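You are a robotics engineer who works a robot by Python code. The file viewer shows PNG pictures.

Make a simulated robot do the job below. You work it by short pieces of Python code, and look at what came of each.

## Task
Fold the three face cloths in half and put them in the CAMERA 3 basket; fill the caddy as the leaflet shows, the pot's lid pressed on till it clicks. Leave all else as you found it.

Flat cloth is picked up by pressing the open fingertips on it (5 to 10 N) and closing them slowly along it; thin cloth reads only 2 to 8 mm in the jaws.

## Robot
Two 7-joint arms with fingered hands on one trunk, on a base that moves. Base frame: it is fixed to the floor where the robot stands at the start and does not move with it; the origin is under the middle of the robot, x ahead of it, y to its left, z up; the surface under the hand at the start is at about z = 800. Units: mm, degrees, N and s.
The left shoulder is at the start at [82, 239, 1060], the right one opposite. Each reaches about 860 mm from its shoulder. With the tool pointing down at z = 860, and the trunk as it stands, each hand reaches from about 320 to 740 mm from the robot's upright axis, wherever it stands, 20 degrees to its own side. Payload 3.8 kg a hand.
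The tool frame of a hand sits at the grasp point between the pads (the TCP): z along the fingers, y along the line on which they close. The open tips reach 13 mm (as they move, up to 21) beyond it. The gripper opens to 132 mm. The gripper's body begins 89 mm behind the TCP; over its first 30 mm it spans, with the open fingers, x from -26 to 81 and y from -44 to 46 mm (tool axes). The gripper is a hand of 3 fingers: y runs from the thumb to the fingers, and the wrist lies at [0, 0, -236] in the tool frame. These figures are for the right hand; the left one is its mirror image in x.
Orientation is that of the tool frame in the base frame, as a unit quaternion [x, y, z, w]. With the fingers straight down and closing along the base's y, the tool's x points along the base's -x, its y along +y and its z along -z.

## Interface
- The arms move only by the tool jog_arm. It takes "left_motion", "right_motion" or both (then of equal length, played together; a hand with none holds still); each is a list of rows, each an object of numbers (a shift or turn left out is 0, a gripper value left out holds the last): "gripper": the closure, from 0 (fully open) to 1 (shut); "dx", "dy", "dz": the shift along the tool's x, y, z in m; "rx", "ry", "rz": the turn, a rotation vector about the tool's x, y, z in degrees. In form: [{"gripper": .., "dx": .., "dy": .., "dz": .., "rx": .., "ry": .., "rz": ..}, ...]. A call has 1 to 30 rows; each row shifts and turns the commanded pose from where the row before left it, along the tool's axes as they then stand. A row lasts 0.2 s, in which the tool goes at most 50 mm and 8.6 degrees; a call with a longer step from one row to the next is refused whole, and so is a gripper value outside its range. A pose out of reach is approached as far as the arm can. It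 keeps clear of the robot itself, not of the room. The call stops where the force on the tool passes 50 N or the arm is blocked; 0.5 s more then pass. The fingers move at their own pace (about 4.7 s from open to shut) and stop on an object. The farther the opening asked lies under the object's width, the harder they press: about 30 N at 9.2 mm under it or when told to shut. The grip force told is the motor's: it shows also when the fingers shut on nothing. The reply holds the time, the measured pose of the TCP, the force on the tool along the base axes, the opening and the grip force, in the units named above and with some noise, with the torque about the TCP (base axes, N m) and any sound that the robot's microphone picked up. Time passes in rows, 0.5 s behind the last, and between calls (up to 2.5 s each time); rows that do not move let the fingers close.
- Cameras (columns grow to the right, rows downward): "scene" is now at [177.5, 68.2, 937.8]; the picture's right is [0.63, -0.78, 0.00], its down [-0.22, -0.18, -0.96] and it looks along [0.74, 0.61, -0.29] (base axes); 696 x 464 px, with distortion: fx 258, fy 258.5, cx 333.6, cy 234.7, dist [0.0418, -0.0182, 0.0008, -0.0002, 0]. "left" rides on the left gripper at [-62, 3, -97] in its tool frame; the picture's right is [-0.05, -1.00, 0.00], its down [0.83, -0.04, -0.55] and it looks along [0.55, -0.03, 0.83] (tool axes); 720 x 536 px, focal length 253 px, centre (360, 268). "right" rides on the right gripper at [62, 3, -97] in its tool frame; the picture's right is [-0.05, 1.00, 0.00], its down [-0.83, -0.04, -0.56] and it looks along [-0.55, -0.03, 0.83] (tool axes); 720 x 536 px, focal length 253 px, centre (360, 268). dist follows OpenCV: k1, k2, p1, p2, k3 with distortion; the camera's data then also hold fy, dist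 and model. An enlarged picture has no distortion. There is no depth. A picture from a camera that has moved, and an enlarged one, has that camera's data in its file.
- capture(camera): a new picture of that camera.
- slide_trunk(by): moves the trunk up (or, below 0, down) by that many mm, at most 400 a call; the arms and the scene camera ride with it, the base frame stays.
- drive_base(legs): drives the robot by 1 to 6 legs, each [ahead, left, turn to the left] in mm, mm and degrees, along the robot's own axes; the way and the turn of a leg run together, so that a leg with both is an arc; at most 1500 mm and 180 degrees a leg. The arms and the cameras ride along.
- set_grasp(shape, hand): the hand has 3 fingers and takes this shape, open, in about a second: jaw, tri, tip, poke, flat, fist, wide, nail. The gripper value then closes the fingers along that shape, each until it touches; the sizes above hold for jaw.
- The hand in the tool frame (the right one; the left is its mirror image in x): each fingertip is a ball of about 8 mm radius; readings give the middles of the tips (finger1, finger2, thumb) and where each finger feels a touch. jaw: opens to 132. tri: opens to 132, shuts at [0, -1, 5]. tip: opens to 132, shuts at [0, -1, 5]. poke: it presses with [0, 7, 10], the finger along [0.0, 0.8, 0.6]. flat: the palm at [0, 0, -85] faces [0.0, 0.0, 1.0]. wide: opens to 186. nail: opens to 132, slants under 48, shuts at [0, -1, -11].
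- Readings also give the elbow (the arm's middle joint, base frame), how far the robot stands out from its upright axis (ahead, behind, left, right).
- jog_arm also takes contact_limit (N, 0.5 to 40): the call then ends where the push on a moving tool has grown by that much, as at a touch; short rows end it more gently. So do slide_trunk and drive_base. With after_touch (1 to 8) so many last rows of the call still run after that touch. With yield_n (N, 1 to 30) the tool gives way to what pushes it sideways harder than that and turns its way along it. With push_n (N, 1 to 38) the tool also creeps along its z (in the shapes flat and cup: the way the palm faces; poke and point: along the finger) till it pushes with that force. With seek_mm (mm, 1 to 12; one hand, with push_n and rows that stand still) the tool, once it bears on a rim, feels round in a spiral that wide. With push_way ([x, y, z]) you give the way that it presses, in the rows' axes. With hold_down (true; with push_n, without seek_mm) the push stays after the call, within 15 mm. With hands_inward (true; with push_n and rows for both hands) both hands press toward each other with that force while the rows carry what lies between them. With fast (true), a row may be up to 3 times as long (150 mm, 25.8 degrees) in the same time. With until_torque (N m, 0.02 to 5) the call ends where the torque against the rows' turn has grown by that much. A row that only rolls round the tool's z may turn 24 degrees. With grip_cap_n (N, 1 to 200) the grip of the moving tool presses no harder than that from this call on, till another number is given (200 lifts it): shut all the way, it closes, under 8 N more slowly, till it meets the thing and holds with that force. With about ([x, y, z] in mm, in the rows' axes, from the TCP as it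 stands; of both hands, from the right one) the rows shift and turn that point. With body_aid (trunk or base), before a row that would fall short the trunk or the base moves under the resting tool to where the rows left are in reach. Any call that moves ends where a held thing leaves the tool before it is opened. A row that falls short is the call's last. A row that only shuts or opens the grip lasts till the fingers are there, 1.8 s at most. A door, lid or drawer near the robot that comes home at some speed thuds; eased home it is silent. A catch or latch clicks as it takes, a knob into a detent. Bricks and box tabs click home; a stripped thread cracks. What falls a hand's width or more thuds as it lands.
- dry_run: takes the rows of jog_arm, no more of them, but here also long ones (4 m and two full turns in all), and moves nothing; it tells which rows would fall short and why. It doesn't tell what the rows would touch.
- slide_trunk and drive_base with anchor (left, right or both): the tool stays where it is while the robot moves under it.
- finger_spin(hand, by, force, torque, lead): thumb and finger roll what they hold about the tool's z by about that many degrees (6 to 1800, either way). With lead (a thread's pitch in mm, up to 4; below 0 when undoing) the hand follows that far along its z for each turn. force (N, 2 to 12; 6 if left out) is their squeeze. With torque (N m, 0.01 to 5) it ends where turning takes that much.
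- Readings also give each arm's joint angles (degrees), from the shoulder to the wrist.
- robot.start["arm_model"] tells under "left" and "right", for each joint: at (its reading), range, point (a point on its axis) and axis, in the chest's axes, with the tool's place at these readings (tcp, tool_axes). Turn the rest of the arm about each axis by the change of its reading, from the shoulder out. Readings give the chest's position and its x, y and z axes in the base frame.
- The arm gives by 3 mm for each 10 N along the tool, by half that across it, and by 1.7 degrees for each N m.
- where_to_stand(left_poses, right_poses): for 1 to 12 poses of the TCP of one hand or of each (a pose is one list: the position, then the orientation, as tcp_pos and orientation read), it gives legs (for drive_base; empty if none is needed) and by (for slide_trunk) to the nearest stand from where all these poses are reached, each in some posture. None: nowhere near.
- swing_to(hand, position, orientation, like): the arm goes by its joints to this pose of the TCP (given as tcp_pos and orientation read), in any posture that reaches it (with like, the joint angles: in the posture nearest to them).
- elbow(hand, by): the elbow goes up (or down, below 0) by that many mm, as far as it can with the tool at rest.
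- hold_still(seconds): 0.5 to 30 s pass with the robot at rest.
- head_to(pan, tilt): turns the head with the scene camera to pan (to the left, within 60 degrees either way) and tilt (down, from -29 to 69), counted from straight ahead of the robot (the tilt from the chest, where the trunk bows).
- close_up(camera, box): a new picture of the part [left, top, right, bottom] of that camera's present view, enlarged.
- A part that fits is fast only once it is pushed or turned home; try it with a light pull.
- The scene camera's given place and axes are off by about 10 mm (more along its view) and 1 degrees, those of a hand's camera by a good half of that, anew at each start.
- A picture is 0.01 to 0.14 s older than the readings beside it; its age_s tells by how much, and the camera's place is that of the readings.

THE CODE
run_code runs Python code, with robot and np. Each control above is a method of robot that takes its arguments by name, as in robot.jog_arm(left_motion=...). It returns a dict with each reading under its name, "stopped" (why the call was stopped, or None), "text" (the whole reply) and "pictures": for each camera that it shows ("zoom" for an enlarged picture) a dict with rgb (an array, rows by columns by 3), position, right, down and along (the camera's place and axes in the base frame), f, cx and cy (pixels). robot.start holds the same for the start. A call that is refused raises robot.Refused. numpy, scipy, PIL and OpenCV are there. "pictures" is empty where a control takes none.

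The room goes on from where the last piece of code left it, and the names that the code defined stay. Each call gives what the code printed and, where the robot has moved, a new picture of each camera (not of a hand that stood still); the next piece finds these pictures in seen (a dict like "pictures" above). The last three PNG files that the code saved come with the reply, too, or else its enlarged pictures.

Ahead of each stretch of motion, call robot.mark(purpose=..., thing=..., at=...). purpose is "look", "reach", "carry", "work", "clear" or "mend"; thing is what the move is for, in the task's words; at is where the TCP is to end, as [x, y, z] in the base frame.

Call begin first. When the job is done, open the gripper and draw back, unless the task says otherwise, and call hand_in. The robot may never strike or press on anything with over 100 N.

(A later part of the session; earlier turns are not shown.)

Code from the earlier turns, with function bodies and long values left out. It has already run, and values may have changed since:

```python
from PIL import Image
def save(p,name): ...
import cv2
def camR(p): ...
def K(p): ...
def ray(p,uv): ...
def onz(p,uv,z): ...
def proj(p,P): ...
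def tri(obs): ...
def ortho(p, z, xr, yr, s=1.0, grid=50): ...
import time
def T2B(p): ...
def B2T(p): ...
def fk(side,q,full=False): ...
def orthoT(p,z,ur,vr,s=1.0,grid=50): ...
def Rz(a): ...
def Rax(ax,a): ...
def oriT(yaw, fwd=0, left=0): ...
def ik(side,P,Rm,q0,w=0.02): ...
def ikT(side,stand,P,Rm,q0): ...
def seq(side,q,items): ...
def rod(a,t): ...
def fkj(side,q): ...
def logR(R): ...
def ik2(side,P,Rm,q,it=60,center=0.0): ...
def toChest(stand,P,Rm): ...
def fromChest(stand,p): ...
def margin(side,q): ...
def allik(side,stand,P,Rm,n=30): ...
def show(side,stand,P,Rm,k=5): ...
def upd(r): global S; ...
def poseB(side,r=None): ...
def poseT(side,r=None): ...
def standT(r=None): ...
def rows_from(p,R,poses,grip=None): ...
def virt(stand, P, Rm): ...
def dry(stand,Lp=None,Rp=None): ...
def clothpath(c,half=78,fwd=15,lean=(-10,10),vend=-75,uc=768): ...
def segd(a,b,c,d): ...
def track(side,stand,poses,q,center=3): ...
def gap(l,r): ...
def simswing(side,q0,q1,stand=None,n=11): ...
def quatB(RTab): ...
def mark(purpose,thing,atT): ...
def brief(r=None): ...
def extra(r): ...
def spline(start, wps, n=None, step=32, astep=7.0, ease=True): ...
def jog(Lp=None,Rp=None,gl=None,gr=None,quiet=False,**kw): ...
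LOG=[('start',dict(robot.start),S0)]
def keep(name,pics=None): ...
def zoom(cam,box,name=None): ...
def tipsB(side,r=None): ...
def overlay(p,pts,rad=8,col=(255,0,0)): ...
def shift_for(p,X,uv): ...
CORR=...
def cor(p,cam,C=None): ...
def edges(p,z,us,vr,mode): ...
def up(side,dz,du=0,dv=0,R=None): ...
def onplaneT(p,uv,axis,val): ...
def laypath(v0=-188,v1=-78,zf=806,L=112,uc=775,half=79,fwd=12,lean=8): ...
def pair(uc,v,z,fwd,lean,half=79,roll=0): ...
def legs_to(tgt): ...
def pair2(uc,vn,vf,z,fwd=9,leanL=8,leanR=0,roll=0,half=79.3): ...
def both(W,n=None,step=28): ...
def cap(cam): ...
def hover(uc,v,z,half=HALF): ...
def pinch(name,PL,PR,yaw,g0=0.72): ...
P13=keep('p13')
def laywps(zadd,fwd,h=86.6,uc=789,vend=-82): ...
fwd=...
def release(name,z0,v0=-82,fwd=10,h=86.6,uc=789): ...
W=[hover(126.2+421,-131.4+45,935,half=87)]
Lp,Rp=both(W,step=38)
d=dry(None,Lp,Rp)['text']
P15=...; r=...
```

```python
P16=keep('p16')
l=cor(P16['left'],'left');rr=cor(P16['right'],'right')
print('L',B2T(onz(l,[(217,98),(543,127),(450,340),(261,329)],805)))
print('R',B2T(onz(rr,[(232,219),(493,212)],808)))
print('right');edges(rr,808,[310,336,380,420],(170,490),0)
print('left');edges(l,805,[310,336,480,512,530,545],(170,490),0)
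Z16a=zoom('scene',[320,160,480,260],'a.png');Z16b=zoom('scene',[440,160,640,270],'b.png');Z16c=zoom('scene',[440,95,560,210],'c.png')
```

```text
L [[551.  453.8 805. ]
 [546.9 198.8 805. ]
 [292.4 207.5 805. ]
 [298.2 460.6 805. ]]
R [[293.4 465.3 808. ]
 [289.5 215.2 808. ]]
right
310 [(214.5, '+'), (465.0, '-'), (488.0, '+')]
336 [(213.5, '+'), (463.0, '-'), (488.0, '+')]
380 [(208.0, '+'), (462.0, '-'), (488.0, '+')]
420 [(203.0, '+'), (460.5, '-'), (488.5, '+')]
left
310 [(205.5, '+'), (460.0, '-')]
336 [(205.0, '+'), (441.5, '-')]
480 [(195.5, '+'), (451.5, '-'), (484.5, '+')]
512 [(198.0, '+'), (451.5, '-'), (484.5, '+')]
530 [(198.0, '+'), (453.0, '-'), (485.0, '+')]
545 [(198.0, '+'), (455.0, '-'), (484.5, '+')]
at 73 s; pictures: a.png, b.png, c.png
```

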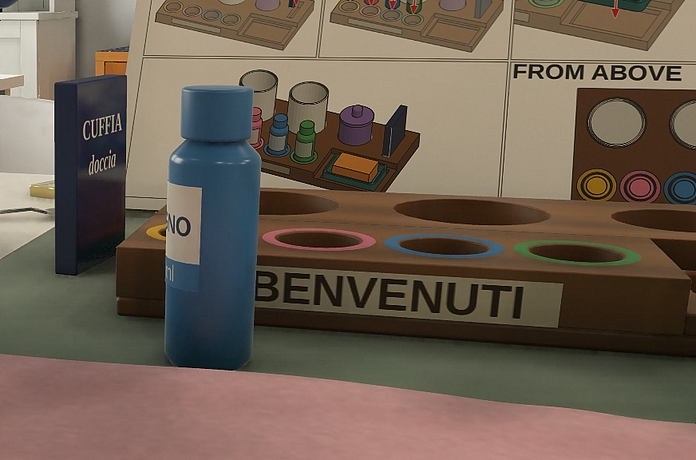

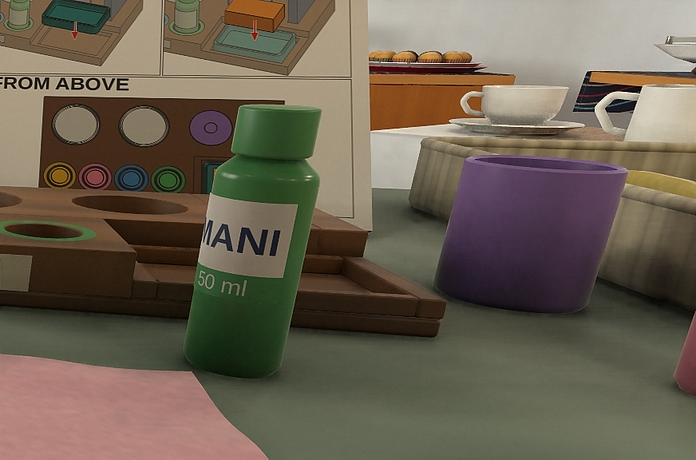

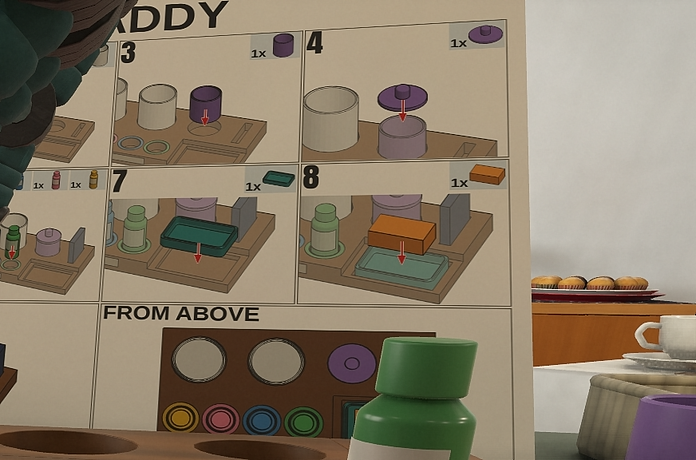

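```python
def pinch(name,PL,PR,yaw,g0=0.72,n=7):
    Lp=spline(poseT('left'),[([PL[0],PL[1],850],oriT(yaw)),([PL[0],PL[1],820.0],oriT(yaw))],n=n)
    Rp=spline(poseT('right'),[([PR[0],PR[1],853],oriT(180+yaw)),([PR[0],PR[1],823.0],oriT(180+yaw))],n=n)
    mark('reach',name,[PR[0],PR[1],819]);r=jog(Lp,Rp,g0,g0)
    if r['stopped']: return r
    mark('work',name,[PR[0],PR[1],819])
    r=upd(robot.jog_arm(left_motion=[{}]*4,right_motion=[{}]*4,push_n=7));brief()
    if min(r['left_ft_force'][2],r['right_ft_force'][2])<4.5:
        r=upd(robot.jog_arm(left_motion=[{}]*4,right_motion=[{}]*4,push_n=7));brief()
    rows=[{'gripper':float(g)} for g in np.linspace(g0,1,8)[1:]]
    r=upd(robot.jog_arm(left_motion=rows,right_motion=rows,push_n=7));brief();extra(r);return r
r=pinch('pink face cloth',(508,317.8),(332,328.2),-1.4)
```

```text
t 74.9 stopped None stand [-10.7 292.2 -21.2] chest [-72.6, 268.4, 1065.2]
  left [507.4 318.  820.6] x [-100.    2.    0.] z [  -0.1   -0.4 -100. ] open 37.8 grip 0.1 F [-0.   0.2  0.2] q [102.  74. -72. 114. -88.  84.  -6.]
  right [331.7 328.3 822.7] x [100.  -2.   0.] z [   0.    0. -100.] open 38.4 grip 0.1 F [-0.7  0.3  0.3] q [128.  13. -85. 100. -84.  78.   3.]
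  extra {"left joints allow a turn about the tool's z of": [160.0, -170.0], "right joints allow a turn about the tool's z of": [170.0, -170.0]}
t 76.2 stopped None stand [-10.7 292.2 -21.2] chest [-73.2, 268.2, 1065.2]
  left [507.6 318.1 816.7] x [-100.    2.   -0.] z [   0.2   -0.2 -100. ] open 36.9 grip 0.0 F [0.2 1.  7.8] q [101.  74. -72. 114. -89.  84.  -6.]
  right [332.  328.4 819.6] x [100.  -2.   0.] z [   0.2   -0.2 -100. ] open 37.2 grip 0.0 F [-0.4 -0.8  8.3] q [128.  13. -85.  99. -84.  78.   3.]
t 80.3 stopped None stand [-10.7 292.2 -21.2] chest [-73.2, 268.3, 1065.2]
  left [507.6 318.8 814.4] x [-100.    2.   -0.] z [   0.4    0.1 -100. ] open 10.8 grip 30.0 F [-0.6  2.6  7.5] q [101.  74. -72. 114. -89.  84.  -6.]
  right [331.4 329.  817.3] x [100.  -2.   0.] z [   0.2   -0.  -100. ] open 9.0 grip 30.2 F [ 0.5 -1.4  5.5] q [128.  13. -85.  99. -84.  78.   3.]
  extra {'left_mean force': [-0.92, 1.0, 6.63], 'right_mean force': [0.64, -0.6, 6.35], "left joints allow a turn about the tool's z of": [160.0, -170.0], "right joints allow a turn about the tool's z of": [170.0, -170.0]}
at 80 s; pictures: scene, right, left
```

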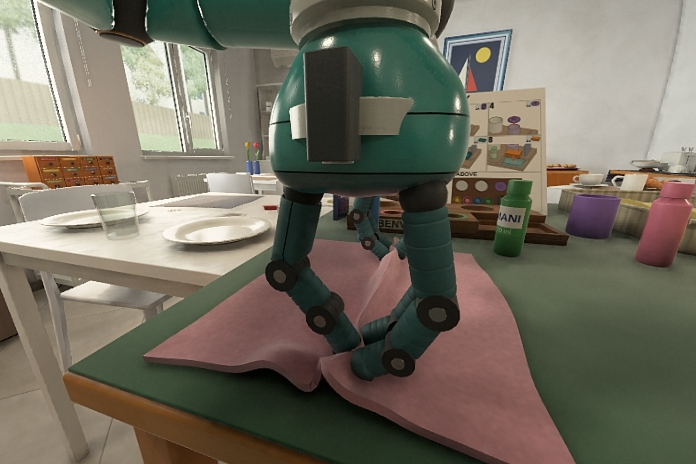

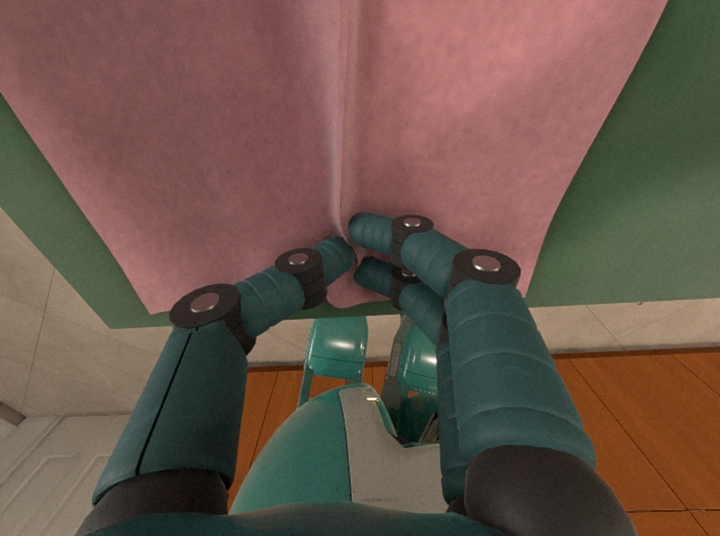

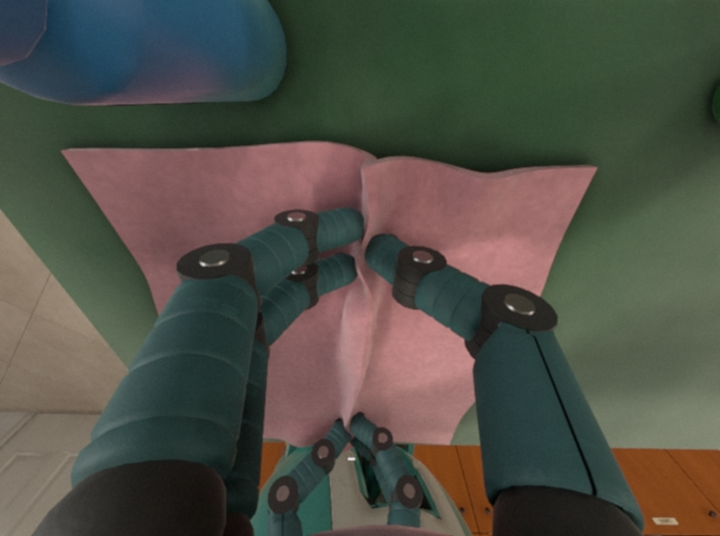

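```python
Lp=spline(poseT('left'),[([507,318.5,840],oriT(-1.4)),([506,300,950],oriT(-1)),([506,225,1033],oriT(-0.5))],n=13)
Rp=spline(poseT('right'),[([331.6,329,843],oriT(178.6)),([331.3,309,953],oriT(179)),([331.3,232,1036],oriT(179.5))],n=13)
d=dry(None,Lp,Rp)['text'];print(d[:200])
if 'every row' in d:
    mark('work','pink face cloth',[331,232,1036]);r=jog(Lp,Rp)
    P17=keep('p17',{c:cap(c) for c in ('left','right','scene')})
    save(P17['scene'],'a.png');save(P17['left'],'b.png')
    if not r['stopped'] and r['left_opening']>5 and r['right_opening']>5:
        mark('carry','pink face cloth',[462,-185,1036])
        r=upd(robot.drive_base(legs=legs_to((119,-122,-21.3))));brief();extra(r)
```

```text
every row is in reach
left fingertips at the last pose, as now bent (base frame): [[399.0, 406.0, 1027.0], [376.0, 398.0, 1026.0], [393.0, 386.0, 1029.0]]
right fingertips at the last pose, as now ben
t 83.4 stopped None stand [-10.7 292.2 -21.2] chest [-72.4, 268.3, 1064.9]
  left [ 506.7  224.5 1029.9] x [-100.    1.    0.] z [  -0.4    0.1 -100. ] open 9.0 grip 29.8 F [-1.6  0.1 -0.7] q [129.  60. -70.  92. -71. 104.  -4.]
  right [ 331.4  231.  1034.1] x [100.  -2.  -1.] z [  -0.6    0.1 -100. ] open 8.7 grip 30.3 F [ 0.9  0.1 -0.2] q [139.  34. -66. 102. -63.  98.  -7.]
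  extra {"left joints allow a turn about the tool's z of": [170.0, -180.0], "right joints allow a turn about the tool's z of": [200.0, -170.0]}
t 87.5 stopped None stand [ 120.2 -118.   -20.8] chest [195.2, -64.7, 1064.7]
  left [ 634.8 -179.6 1029.8] x [-100.    1.    0.] z [  -0.2    0.  -100. ] open 9.0 grip 30.3 F [-0.8  0.3 -0.3] q [129.  60. -69.  93. -71. 104.  -4.]
  right [ 460.5 -174.3 1034. ] x [100.  -0.  -1.] z [  -0.6    0.1 -100. ] open 8.7 grip 29.9 F [ 0.5  0.1 -0.1] q [139.  34. -66. 102. -63.  98.  -7.]
at 88 s; pictures: scene, right, left, a.png, b.png
```

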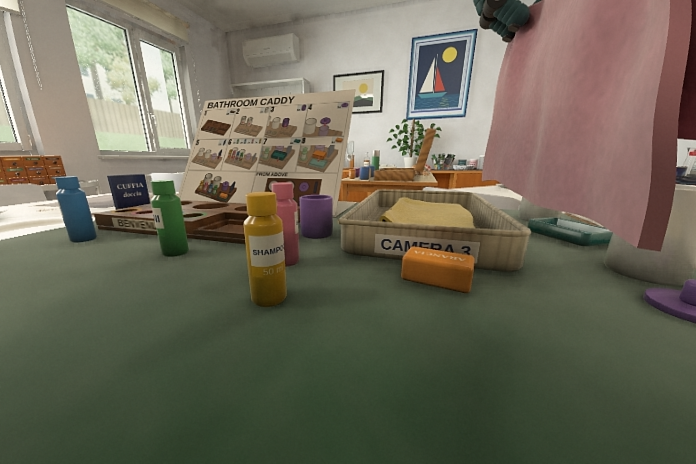

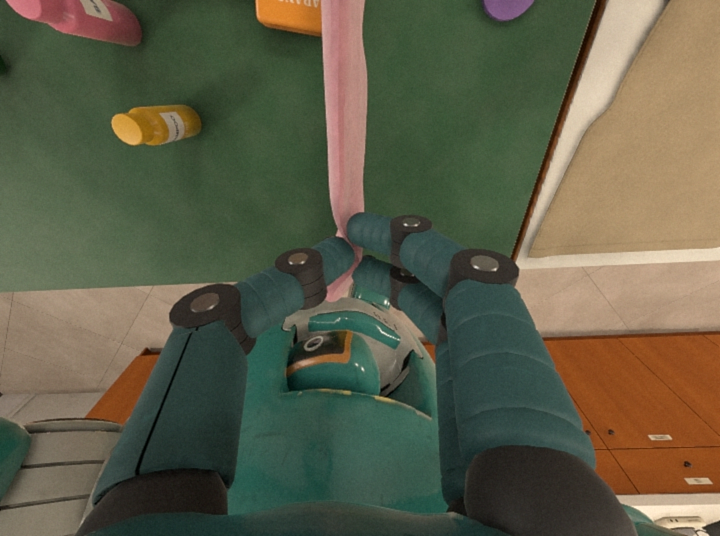

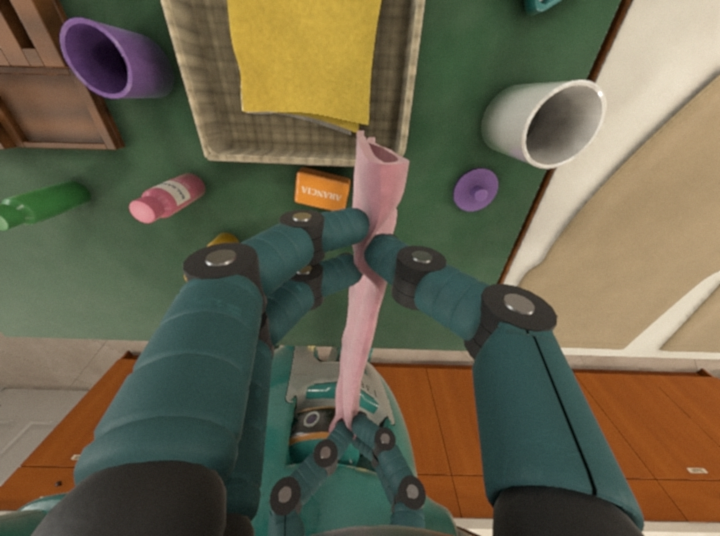

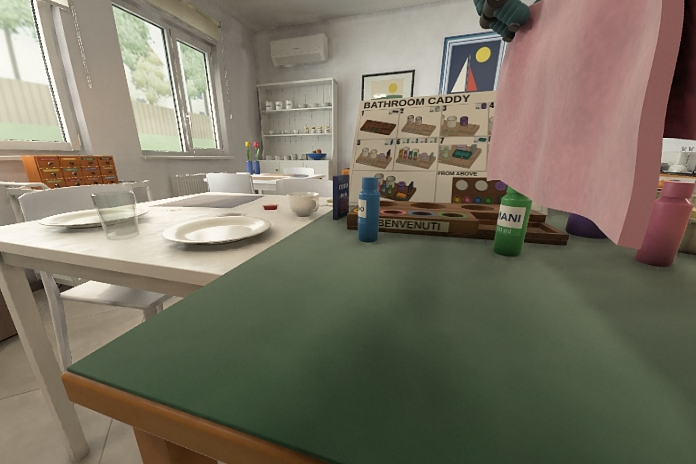

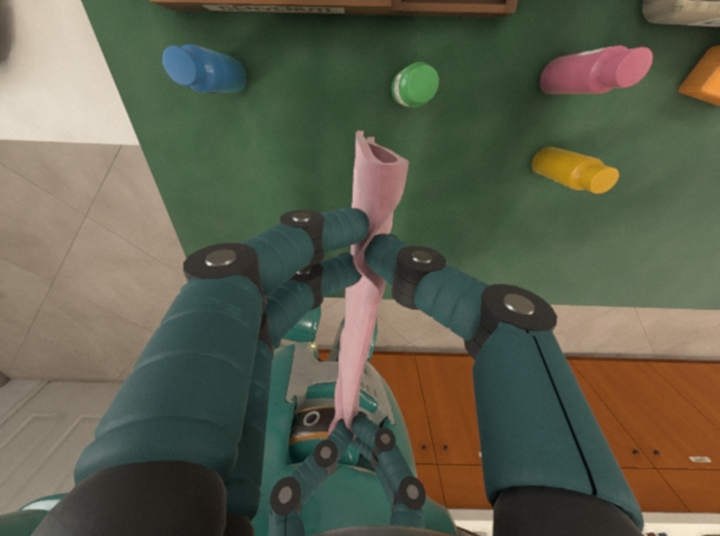

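```python
P18=keep('p18')
save(P15['left'],'a.png');save(P15['scene'],'b.png')
A=orthoT(cor(P18['left'],'left'),845,(430,780),(-420,160),1.3);B=orthoT(cor(P13['left'],'left'),845,(430,780),(-420,160),1.3)
I=Image.new('RGB',(A.width,A.height*2));I.paste(A,(0,0));I.paste(B,(0,A.height));I.save('c.png')
print('yellow cap',B2T(tri([(cor(P18['right'],'right'),(127,129)),(cor(P17['left'],'left'),(603,180))])[0]))
```

```text
yellow cap [511.6  10.4 897.8]
at 88 s; pictures: a.png, b.png, c.png
```

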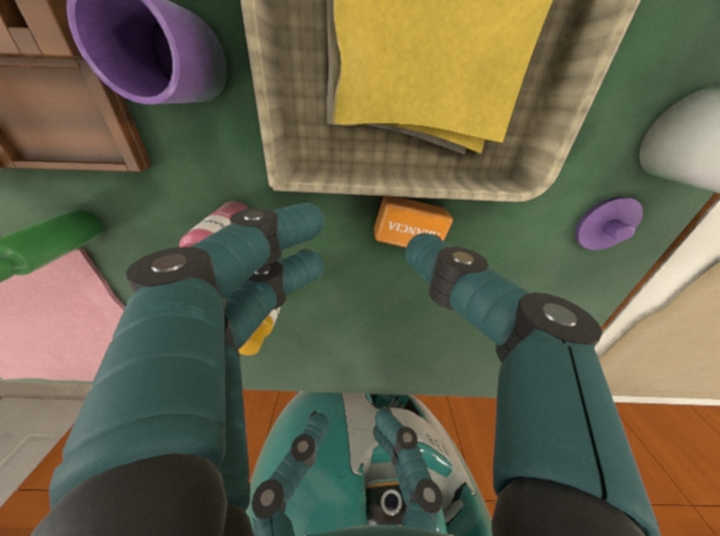

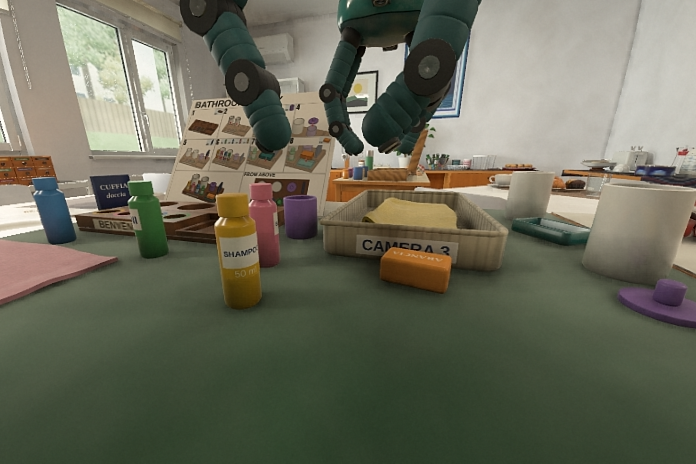

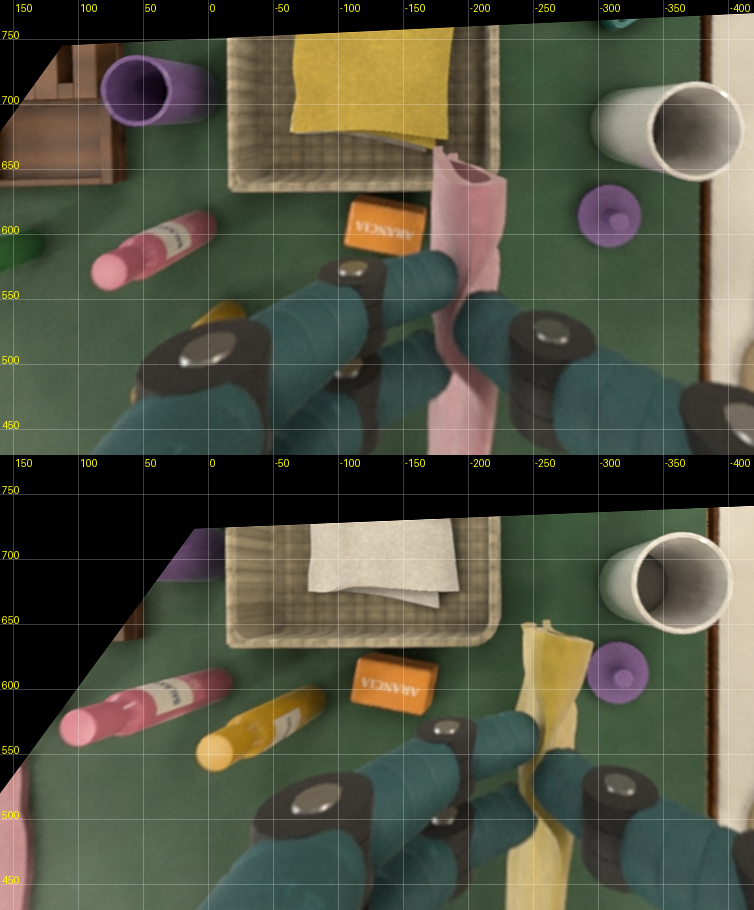

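```python
def laywps(zadd,fwd,h=87.2,uc=789,vend=-80):
    Wa=[pair2(670,-225,-222,1000,fwd*.5,4,half=h),pair2(uc-12,-254,-250,966,fwd,10,half=h),pair2(uc,-252,-249,942,fwd,10,half=h)]
    Wb=[pair2(uc,v,v,z,fwd,8,half=h) for v,z in ((-222,921),(-185,895+zadd*.3),(-150,875+zadd*.6),(-120,861+zadd*.8),(-98,852+zadd),(vend,848+zadd))]
    return Wa,Wb
for fwd in (9,11,13,15):
    Wa,Wb=laywps(10,fwd);d=dry(None,[w[0] for w in Wa+Wb],[w[1] for w in Wa+Wb])['text'];print(fwd,d[:120].replace('\n',' '))
    if 'every row' in d: break
if 'every row' in d:
    fwd+=1;Wa,Wb=laywps(10,fwd)
    Lp,Rp=both(Wa+Wb,n=27)
    mark('carry','pink face cloth',Wb[-1][1][0]);r=jog(Lp,Rp)
```

```text
9 left hand would fall short: row 3 (row 3: the arm is stretched; short by 18.0 mm and 0.0 degrees; another posture of the
11 every row is in reach left fingertips at the last pose, as now bent (base frame): [[854.0, 254.0, 856.0], [832.0, 246.0,
t 94.6 stopped None stand [ 120.3 -118.3  -20.8] chest [195.6, -65.2, 1064.7]
  left [876.4 -80.9 857.8] x [-98.  -3. -21.] z [ 21.3 -13.9 -96.7] open 8.7 grip 30.2 F [-1.5  0.3  0.6] q [107.  64. -73.  65. -90.  76. -42.]
  right [701.7 -75.5 860.3] x [98.  0. 21.] z [ 20.8  -0.  -97.8] open 8.4 grip 29.8 F [ 1.1 -0.1 -0.2] q [129.  -4. -78.  37. -92.  81. -42.]
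  extra {"left joints allow a turn about the tool's z of": [130.0, -210.0], "right joints allow a turn about the tool's z of": [210.0, -130.0]}
at 95 s; pictures: scene, right, left
```

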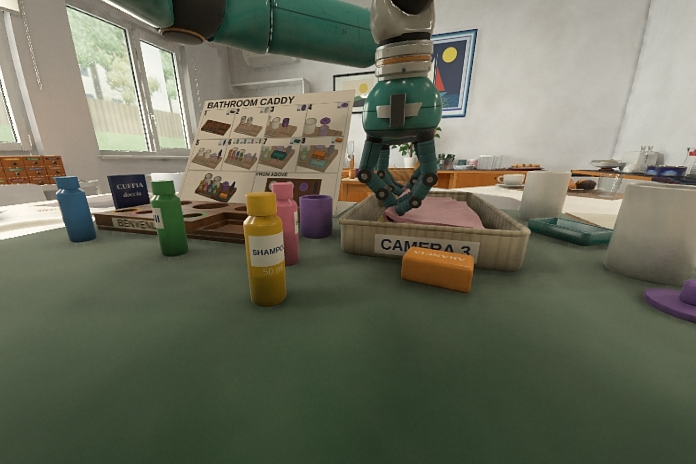

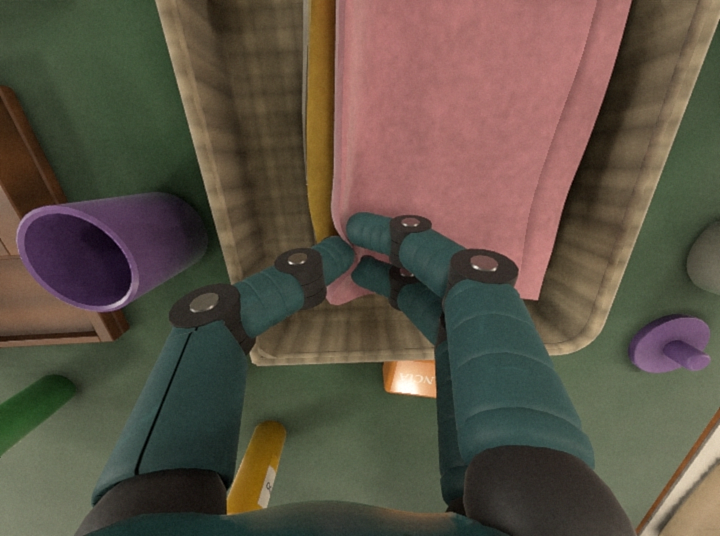

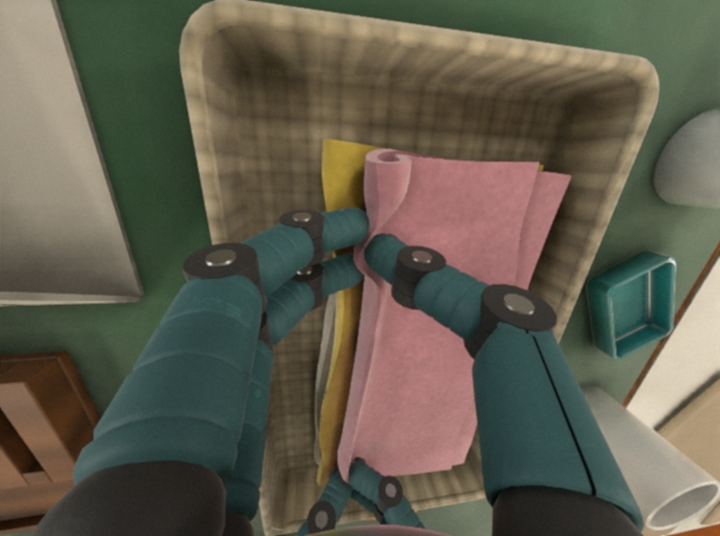

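```python
r=release('pink face cloth',858,v0=-80,fwd=12,h=87.2)
if r:
    z9=zoom('left',[170,70,590,420]);orthoT(cor(z9,'left'),835,(620,970),(-240,0),2.4).save('a.png');zoom('scene',[335,170,535,280],'b.png')
```

```text
every row is in reach
left fingertips at the last pose, as now bent (base frame): [[837.0, 233.0, 946.0], [816.0, 224.0, 939.0], [832.0, 215.0, 946.0]]
right fingertips at the last pose, as now bent (
t 96.8 stopped None stand [ 120.3 -118.3  -20.8] chest [195.4, -65.2, 1065.1]
  left [852.1 -94.4 947. ] x [-96.  -3. -27.] z [ 26.9 -13.7 -95.4] open 36.6 grip 0.0 F [-0.1  0.6  0.6] q [116.  68. -73.  74. -90.  82. -35.]
  right [677.9 -89.1 949.3] x [96. -0. 28.] z [ 27.7   0.2 -96.1] open 37.5 grip 0.1 F [-0.2  0.1  0. ] q [135.   8. -75.  57. -91.  86. -31.]
  extra {"left joints allow a turn about the tool's z of": [130.0, -200.0], "right joints allow a turn about the tool's z of": [200.0, -140.0]}
at 97 s; pictures: scene, right, left, a.png, b.png
```

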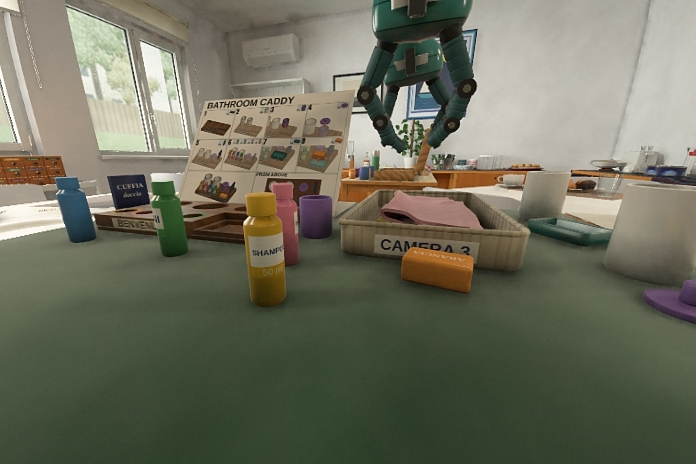

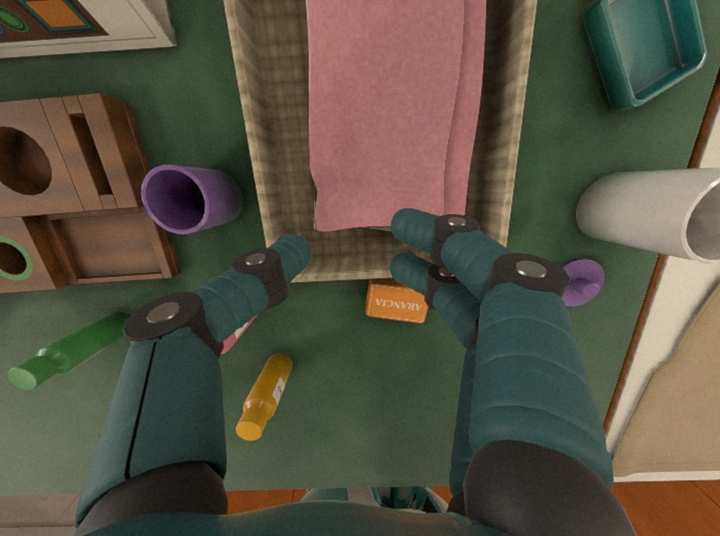

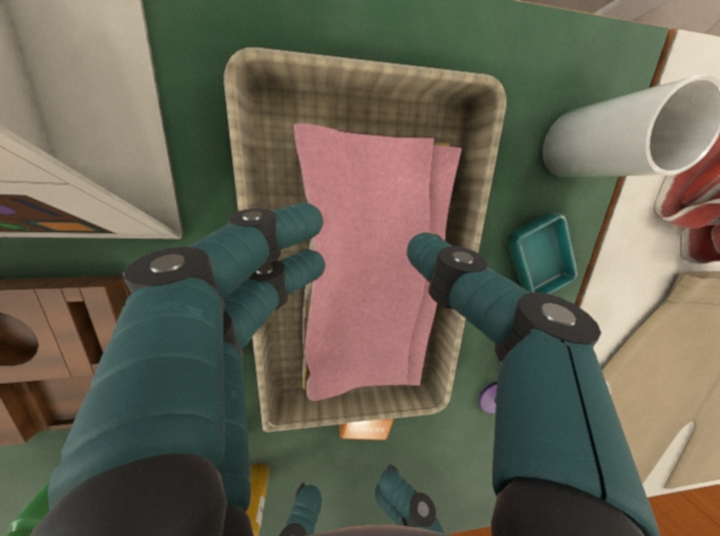

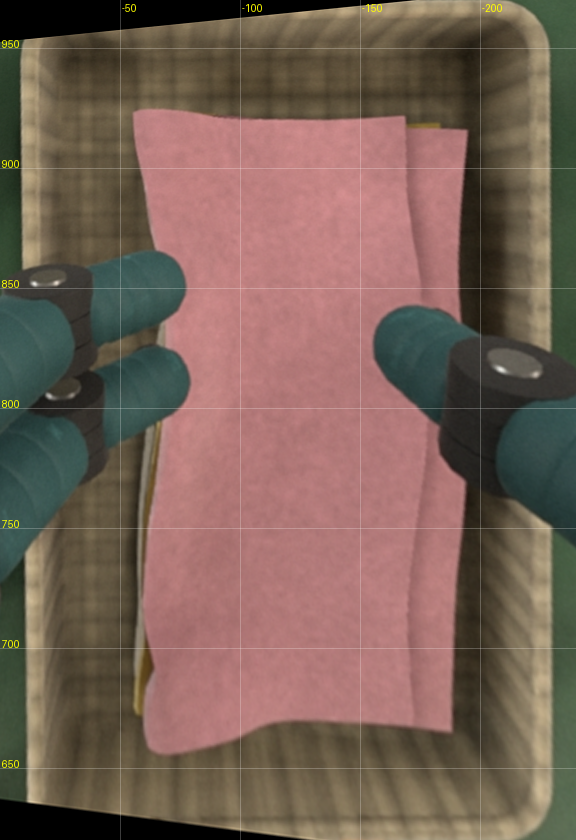

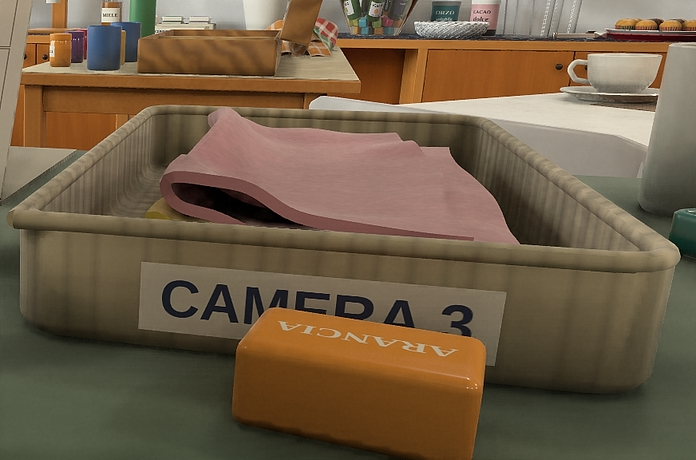

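```python
P19=keep('p19')
W=[pair2(795,-122,-122,880,8,0,half=78),pair2(795,-124,-124,847,7,0,half=78)]
Lp,Rp=both(W,n=6)
d=dry(None,Lp,Rp)['text'];print(d[:200])
if 'every row' in d:
    mark('work','pink face cloth',W[-1][1][0]);r=jog(Lp,Rp,0.89,0.89)
```

```text
every row is in reach
left fingertips at the last pose, as now bent (base frame): [[861.0, 233.0, 843.0], [839.0, 223.0, 840.0], [869.0, 177.0, 842.0]]
right fingertips at the last pose, as now bent (
t 98.4 stopped None stand [ 120.3 -118.3  -20.8] chest [195.4, -65.4, 1065.3]
  left [ 873.8 -123.   846.5] x [-99.  -0. -12.] z [ 12.2   0.2 -99.3] open 13.8 grip 0.0 F [0.4 0.4 0.8] q [112.  49. -77.  47. -91.  84. -46.]
  right [ 717.  -119.5  849.2] x [99. -0. 13.] z [ 12.6   0.  -99.2] open 14.4 grip 0.0 F [-0.7  0.5  0.9] q [127.  -6. -78.  24. -89.  84. -54.]
  extra {"left joints allow a turn about the tool's z of": [120.0, -210.0], "right joints allow a turn about the tool's z of": [220.0, -110.0]}
at 98 s; pictures: scene, right, left
```

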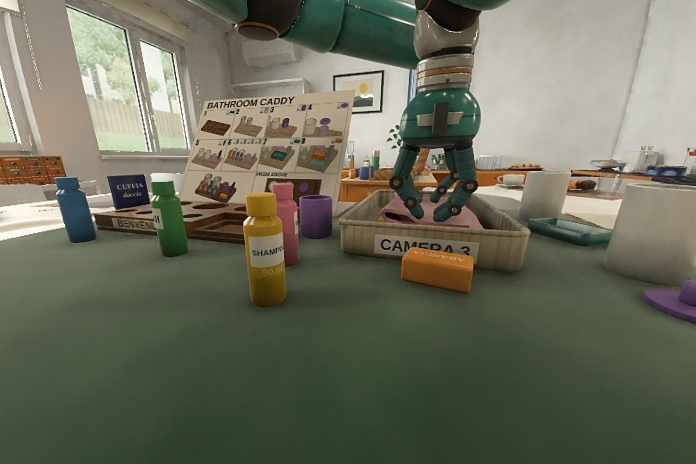

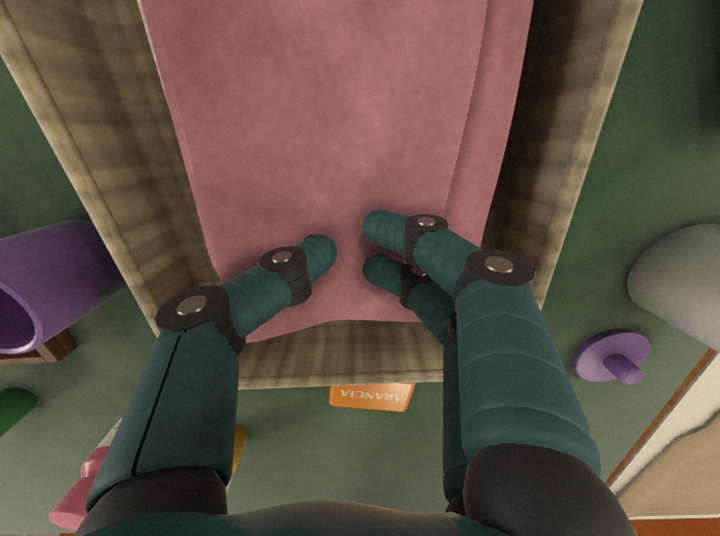

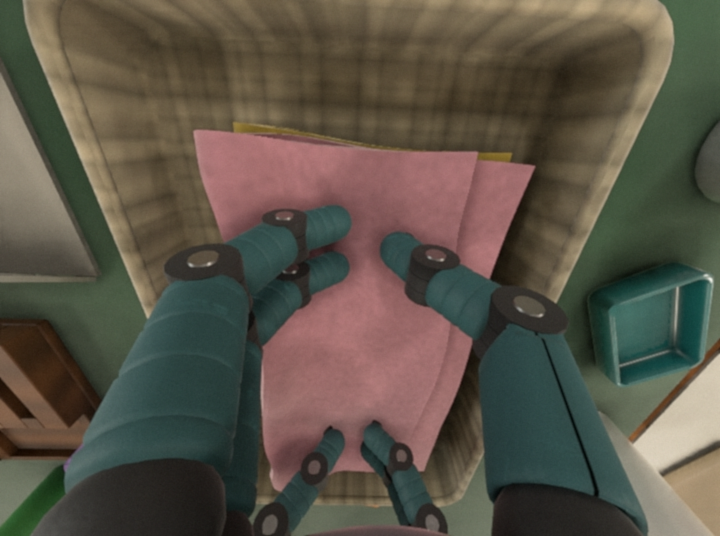

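```python
Lp=spline(poseT('left'),[up('left',-2.5,0,-20)],n=4,ease=False);Rp=spline(poseT('right'),[up('right',-2,0,-14)],n=4,ease=False)
mark('work','pink face cloth',Rp[-1][0]);r=jog(Lp,Rp)
```

```text
t 99.7 stopped None stand [ 120.3 -118.3  -20.8] chest [195.2, -65.0, 1065.3]
  left [ 873.4 -142.3  844. ] x [-99.  -0. -12.] z [ 12.2   0.3 -99.2] open 14.4 grip 0.1 F [0.3 1.7 1.5] q [113.  45. -77.  42. -91.  84. -47.]
  right [ 716.5 -133.   847.1] x [99. -0. 12.] z [ 11.8  -0.2 -99.3] open 15.6 grip 0.0 F [-0.2  1.8  1.9] q [126.  -2. -78.  29. -89.  84. -52.]
  extra {"left joints allow a turn about the tool's z of": [120.0, -220.0], "right joints allow a turn about the tool's z of": [220.0, -120.0]}
at 100 s; pictures: scene, right, left
```

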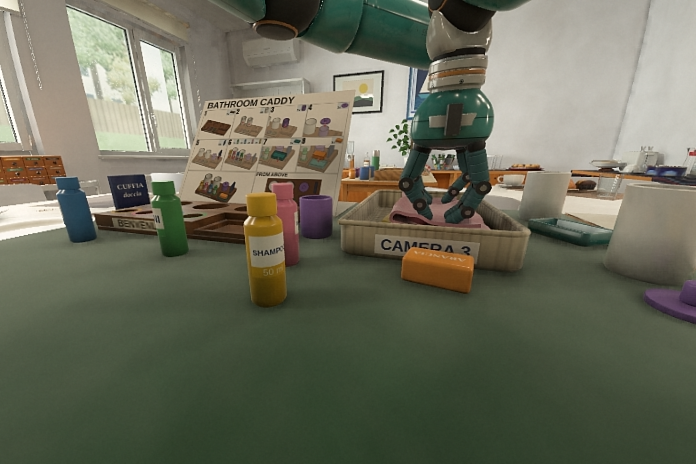

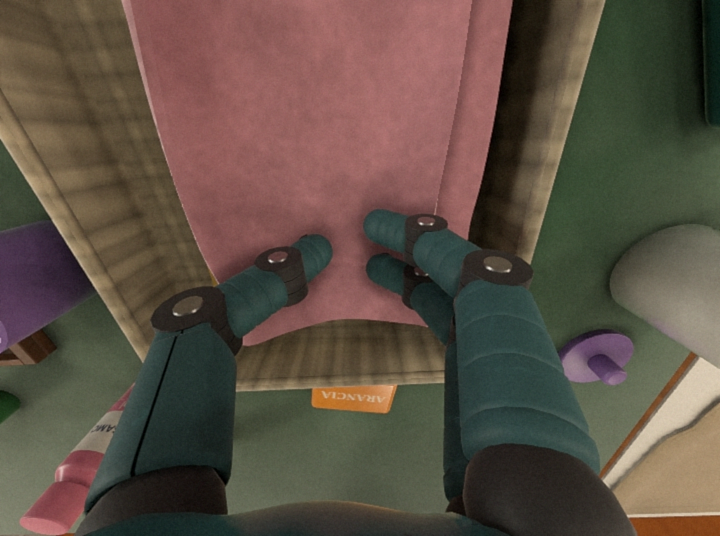

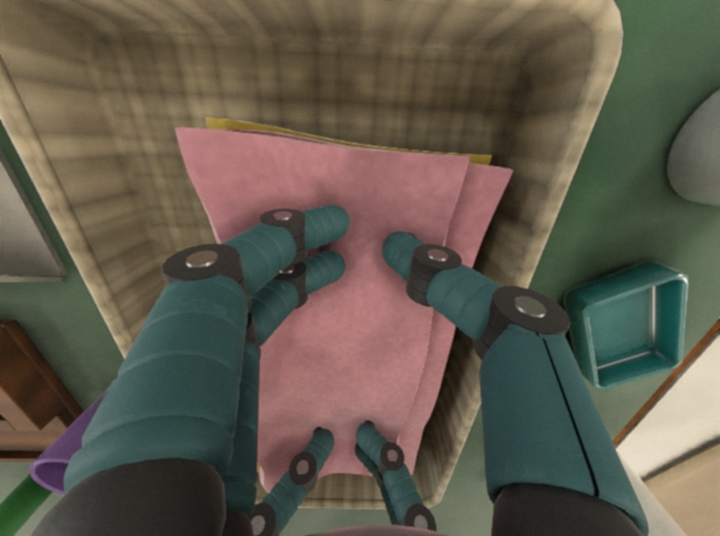

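```python
P20=keep('p20')
def views_from_log():
    VW=[];seenp=set()
    for name,r,pics in LOG:
        for cam in ('left','right','scene'):
            if cam in pics:
                p=pics[cam];key=(cam,tuple(np.round(np.array(p['position'])/4)),tuple(np.round(np.array(p['along'])*30)))
                if key in seenp: continue
                if cam!='scene':
                    P,Rm=poseB(cam,r);ct=Rm.T@(np.array(p['position'])-P)
                    if np.linalg.norm(np.abs(ct)-[62,3,97])>3: print('skip',name,cam,ct);continue
                seenp.add(key);VW.append(dict(name=name,cam=cam,r=r,p=p))
    return VW
VW=views_from_log();print(len(VW),[v['name']+v['cam'][0] for v in VW])
sift=cv2.SIFT_create(3000,contrastThreshold=0.012,edgeThreshold=8)
FE={}
def feats(v):
    k=(v['name'],v['cam'])
    if k not in FE:
        g=cv2.cvtColor(v['p']['rgb'],cv2.COLOR_RGB2GRAY);g=cv2.createCLAHE(1.5,(4,4)).apply(g)
        kp,de=sift.detectAndCompute(g,None);ok=[i for i,a in enumerate(kp) if a.size<9]
        de=de[ok];de=np.sqrt(de/de.sum(1,keepdims=True));FE[k]=(np.array([kp[i].pt for i in ok])-0.25+0.5,de.astype(np.float32))
    return FE[k]
t=time.time()
for v in VW: feats(v)
print([len(feats(v)[0]) for v in VW],time.time()-t)
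```

```text
skip p1 left [-62.5   6.1 -97.6]
skip p2 left [-62.4   6.1 -97.5]
skip p5 left [-61.5   6.9 -97.9]
skip p6 left [-62.6   5.7 -98.2]
skip p10 left [-62.6   5.9 -97.4]
skip p11 left [-62.2   6.2 -97.4]
skip p13 left [-61.1   5.6 -98.2]
skip p14 left [-62.4   6.  -97.8]
skip p15 left [-62.1   5.9 -98. ]
skip p17 left [-62.1   6.8 -97.6]
skip p19 left [-62.3   6.  -97.9]
skip p20 left [-62.4   6.  -97.5]
36 ['startl', 'startr', 'starts', 'p1s', 'p2r', 'p3l', 'p3r', 'p4l', 'p4r', 'p5r', 'p5s', 'p6r', 'p7l', 'p7r', 'p8l', 'p8r', 'p9l', 'p9r', 'p10r', 'p11r', 'p11s', 'p12l', 'p12r', 'p13r', 'p13s', 'p14r', 'p15r', 'p16l', 'p16r', 'p16s', 'p17r', 'p18l', 'p18r', 'p18s', 'p19r', 'p20r']
[2879, 2845, 2532, 2555, 2881, 1902, 2861, 2800, 2899, 2870, 1822, 2875, 2265, 2759, 2467, 2838, 2719, 2858, 2885, 2897, 1789, 1681, 2891, 2874, 1631, 2857, 2875, 2317, 2846, 1873, 2835, 2399, 2849, 1430, 2837, 2825] 6.900855302810669
at 100 s; pictures: none, as the robot has not moved
```

```python
def views_from_log():
    VW=[];seenp=set()
    for name,r,pics in LOG:
        for cam in ('left','right','scene'):
            if cam in pics:
                p=pics[cam];key=(cam,tuple(np.round(np.array(p['position'])/4)),tuple(np.round(np.array(p['along'])*30)))
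                if key in seenp: continue
                if cam!='scene':
                    P,Rm=poseB(cam,r);ct=Rm.T@(np.array(p['position'])-P)
                    if np.linalg.norm(np.abs(ct)-[62,3,97])>7: print('skip',name,cam,ct);continue
                seenp.add(key);VW.append(dict(name=name,cam=cam,r=r,p=p))
    return VW
VW=views_from_log();print(len(VW))
for cam in ('left','right'):
    a=np.array([np.r_[poseB(cam,v['r'])[1].T@(np.array(v['p']['position'])-poseB(cam,v['r'])[0]),poseB(cam,v['r'])[1].T@np.array(v['p']['along'])*57.3] for v in VW if v['cam']==cam]);print(cam,a.mean(0).round(2),a.std(0).round(2).tolist())
def fingermask(v,uv):
    if v['cam']=='scene': return np.zeros(len(uv),bool)
    im=cv2.blur(v['p']['rgb'],(5,5)).astype(int);c=im[np.clip(uv[:,1].astype(int),0,535),np.clip(uv[:,0].astype(int),0,719)]
    return (uv[:,1]>195)&(((uv[:,0]<265)&(uv[:,0]>150-(uv[:,1]-250)*0.55))|((uv[:,0]>435)&(uv[:,0]<585+(uv[:,1]-250)*0.33))|((uv[:,1]<310)&(uv[:,0]>150)&(uv[:,0]<590))|(uv[:,1]>500))
def match_pair(a,b,C):
    ua,da=feats(a);ub,db=feats(b);pa=cor(a['p'],a['cam'],C);pb=cor(b['p'],b['cam'],C)
    ia=np.where(~fingermask(a,ua))[0];ib=np.where(~fingermask(b,ub))[0]
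    Sm=da[ia]@db[ib].T;j=Sm.argmax(1);s1=Sm[np.arange(len(ia)),j];back=Sm.argmax(0)
    Sm[np.arange(len(ia)),j]=0;s2=Sm.max(1)
    ok=(back[j]==np.arange(len(ia)))&(np.sqrt(np.maximum(2-2*s1,0))<0.72*np.sqrt(2-2*s2))
    i=ia[ok];j=ib[j[ok]]
    if len(i)==0: return []
    va=ray(pa,ua[i]);vb=ray(pb,ub[j]);bl=pb['position']-pa['position']
    if np.linalg.norm(bl)<15: return []
    n=np.cross(va,bl);n/=np.linalg.norm(n,axis=1)[:,None]
    good=np.abs((n*vb).sum(1))<np.radians(1.3)+3/np.linalg.norm(bl)
    return list(zip(i[good],j[good]))
MC={}
def build_tracks(VW,C):
    par={}
    def find(x):
        while par.setdefault(x,x)!=x: par[x]=par[par[x]];x=par[x]
        return x
    for a in range(len(VW)):
        for b in range(a+1,len(VW)):
            A,B=VW[a],VW[b]
            if np.dot(A['p']['along'],B['p']['along'])<0.6: continue
            k=(A['name'],A['cam'],B['name'],B['cam'])
            if k not in MC: MC[k]=match_pair(A,B,C)
            for i,j in MC[k]: par[find((a,i))]=find((b,j))
    G={}
    for x in list(par): G.setdefault(find(x),[]).append(x)
    TR=[]
    for g in G.values():
        if len({a for a,i in g})<len(g) or len(g)<3: continue
        obs=[(a,feats(VW[a])[0][i]) for a,i in g];ps=[(cor(VW[a]['p'],VW[a]['cam'],C),uv) for a,uv in obs]
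        try: X,e=tri(ps)
        except Exception: continue
        err=[np.linalg.norm(proj(p,X)[0]-uv) for p,uv in ps]
        dist=min(np.linalg.norm(X-p['position']) for p,uv in ps);T=B2T(X)
        if max(err)<9 and 80<dist<6000 and (T[0]>270 or T[2]<60 or T[0]<-600) and not (T[2]>900 and 250<T[0]<800 and -450<T[1]<480): TR.append((X,obs))
    return TR
t=time.time();TR=build_tracks(VW,CORR);print(len(TR),sum(len(o) for x,o in TR),time.time()-t)
cnt=np.zeros(len(VW),int)
for X,o in TR:
    for a,uv in o: cnt[a]+=1
print({v['name']+v['cam'][0]:int(c) for v,c in zip(VW,cnt)})
print('cross',sum(len({VW[a]['cam'] for a,uv in o})>1 for X,o in TR),sum(len({VW[a]['cam'] for a,uv in o})>1 and any(VW[a]['cam']=='scene' for a,uv in o) for X,o in TR))
```

```text
48
left [-62.2   6.  -97.7  31.7  -1.6  47.7] [0.39, 0.33, 0.3, 0.04, 0.05, 0.03]
right [ 62.6   2.7 -97.6 -31.8  -1.7  47.7] [0.31, 0.44, 0.19, 0.03, 0.05, 0.02]
612 2329 11.490540027618408
{'startl': 0, 'startr': 3, 'starts': 245, 'p1l': 6, 'p1s': 205, 'p2l': 3, 'p2r': 7, 'p3l': 2, 'p3r': 7, 'p4l': 15, 'p4r': 12, 'p5l': 29, 'p5r': 5, 'p5s': 272, 'p6l': 9, 'p6r': 2, 'p7l': 35, 'p7r': 4, 'p8l': 44, 'p8r': 32, 'p9l': 40, 'p9r': 27, 'p10l': 7, 'p10r': 2, 'p11l': 6, 'p11r': 5, 'p11s': 276, 'p12l': 9, 'p12r': 7, 'p13l': 24, 'p13r': 9, 'p13s': 323, 'p14l': 32, 'p14r': 25, 'p15l': 18, 'p15r': 11, 'p16l': 12, 'p16r': 9, 'p16s': 108, 'p17l': 14, 'p17r': 15, 'p18l': 29, 'p18r': 10, 'p18s': 300, 'p19l': 24, 'p19r': 25, 'p20l': 23, 'p20r': 2}
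cross 50 2
at 100 s; pictures: none, as the robot has not moved
```

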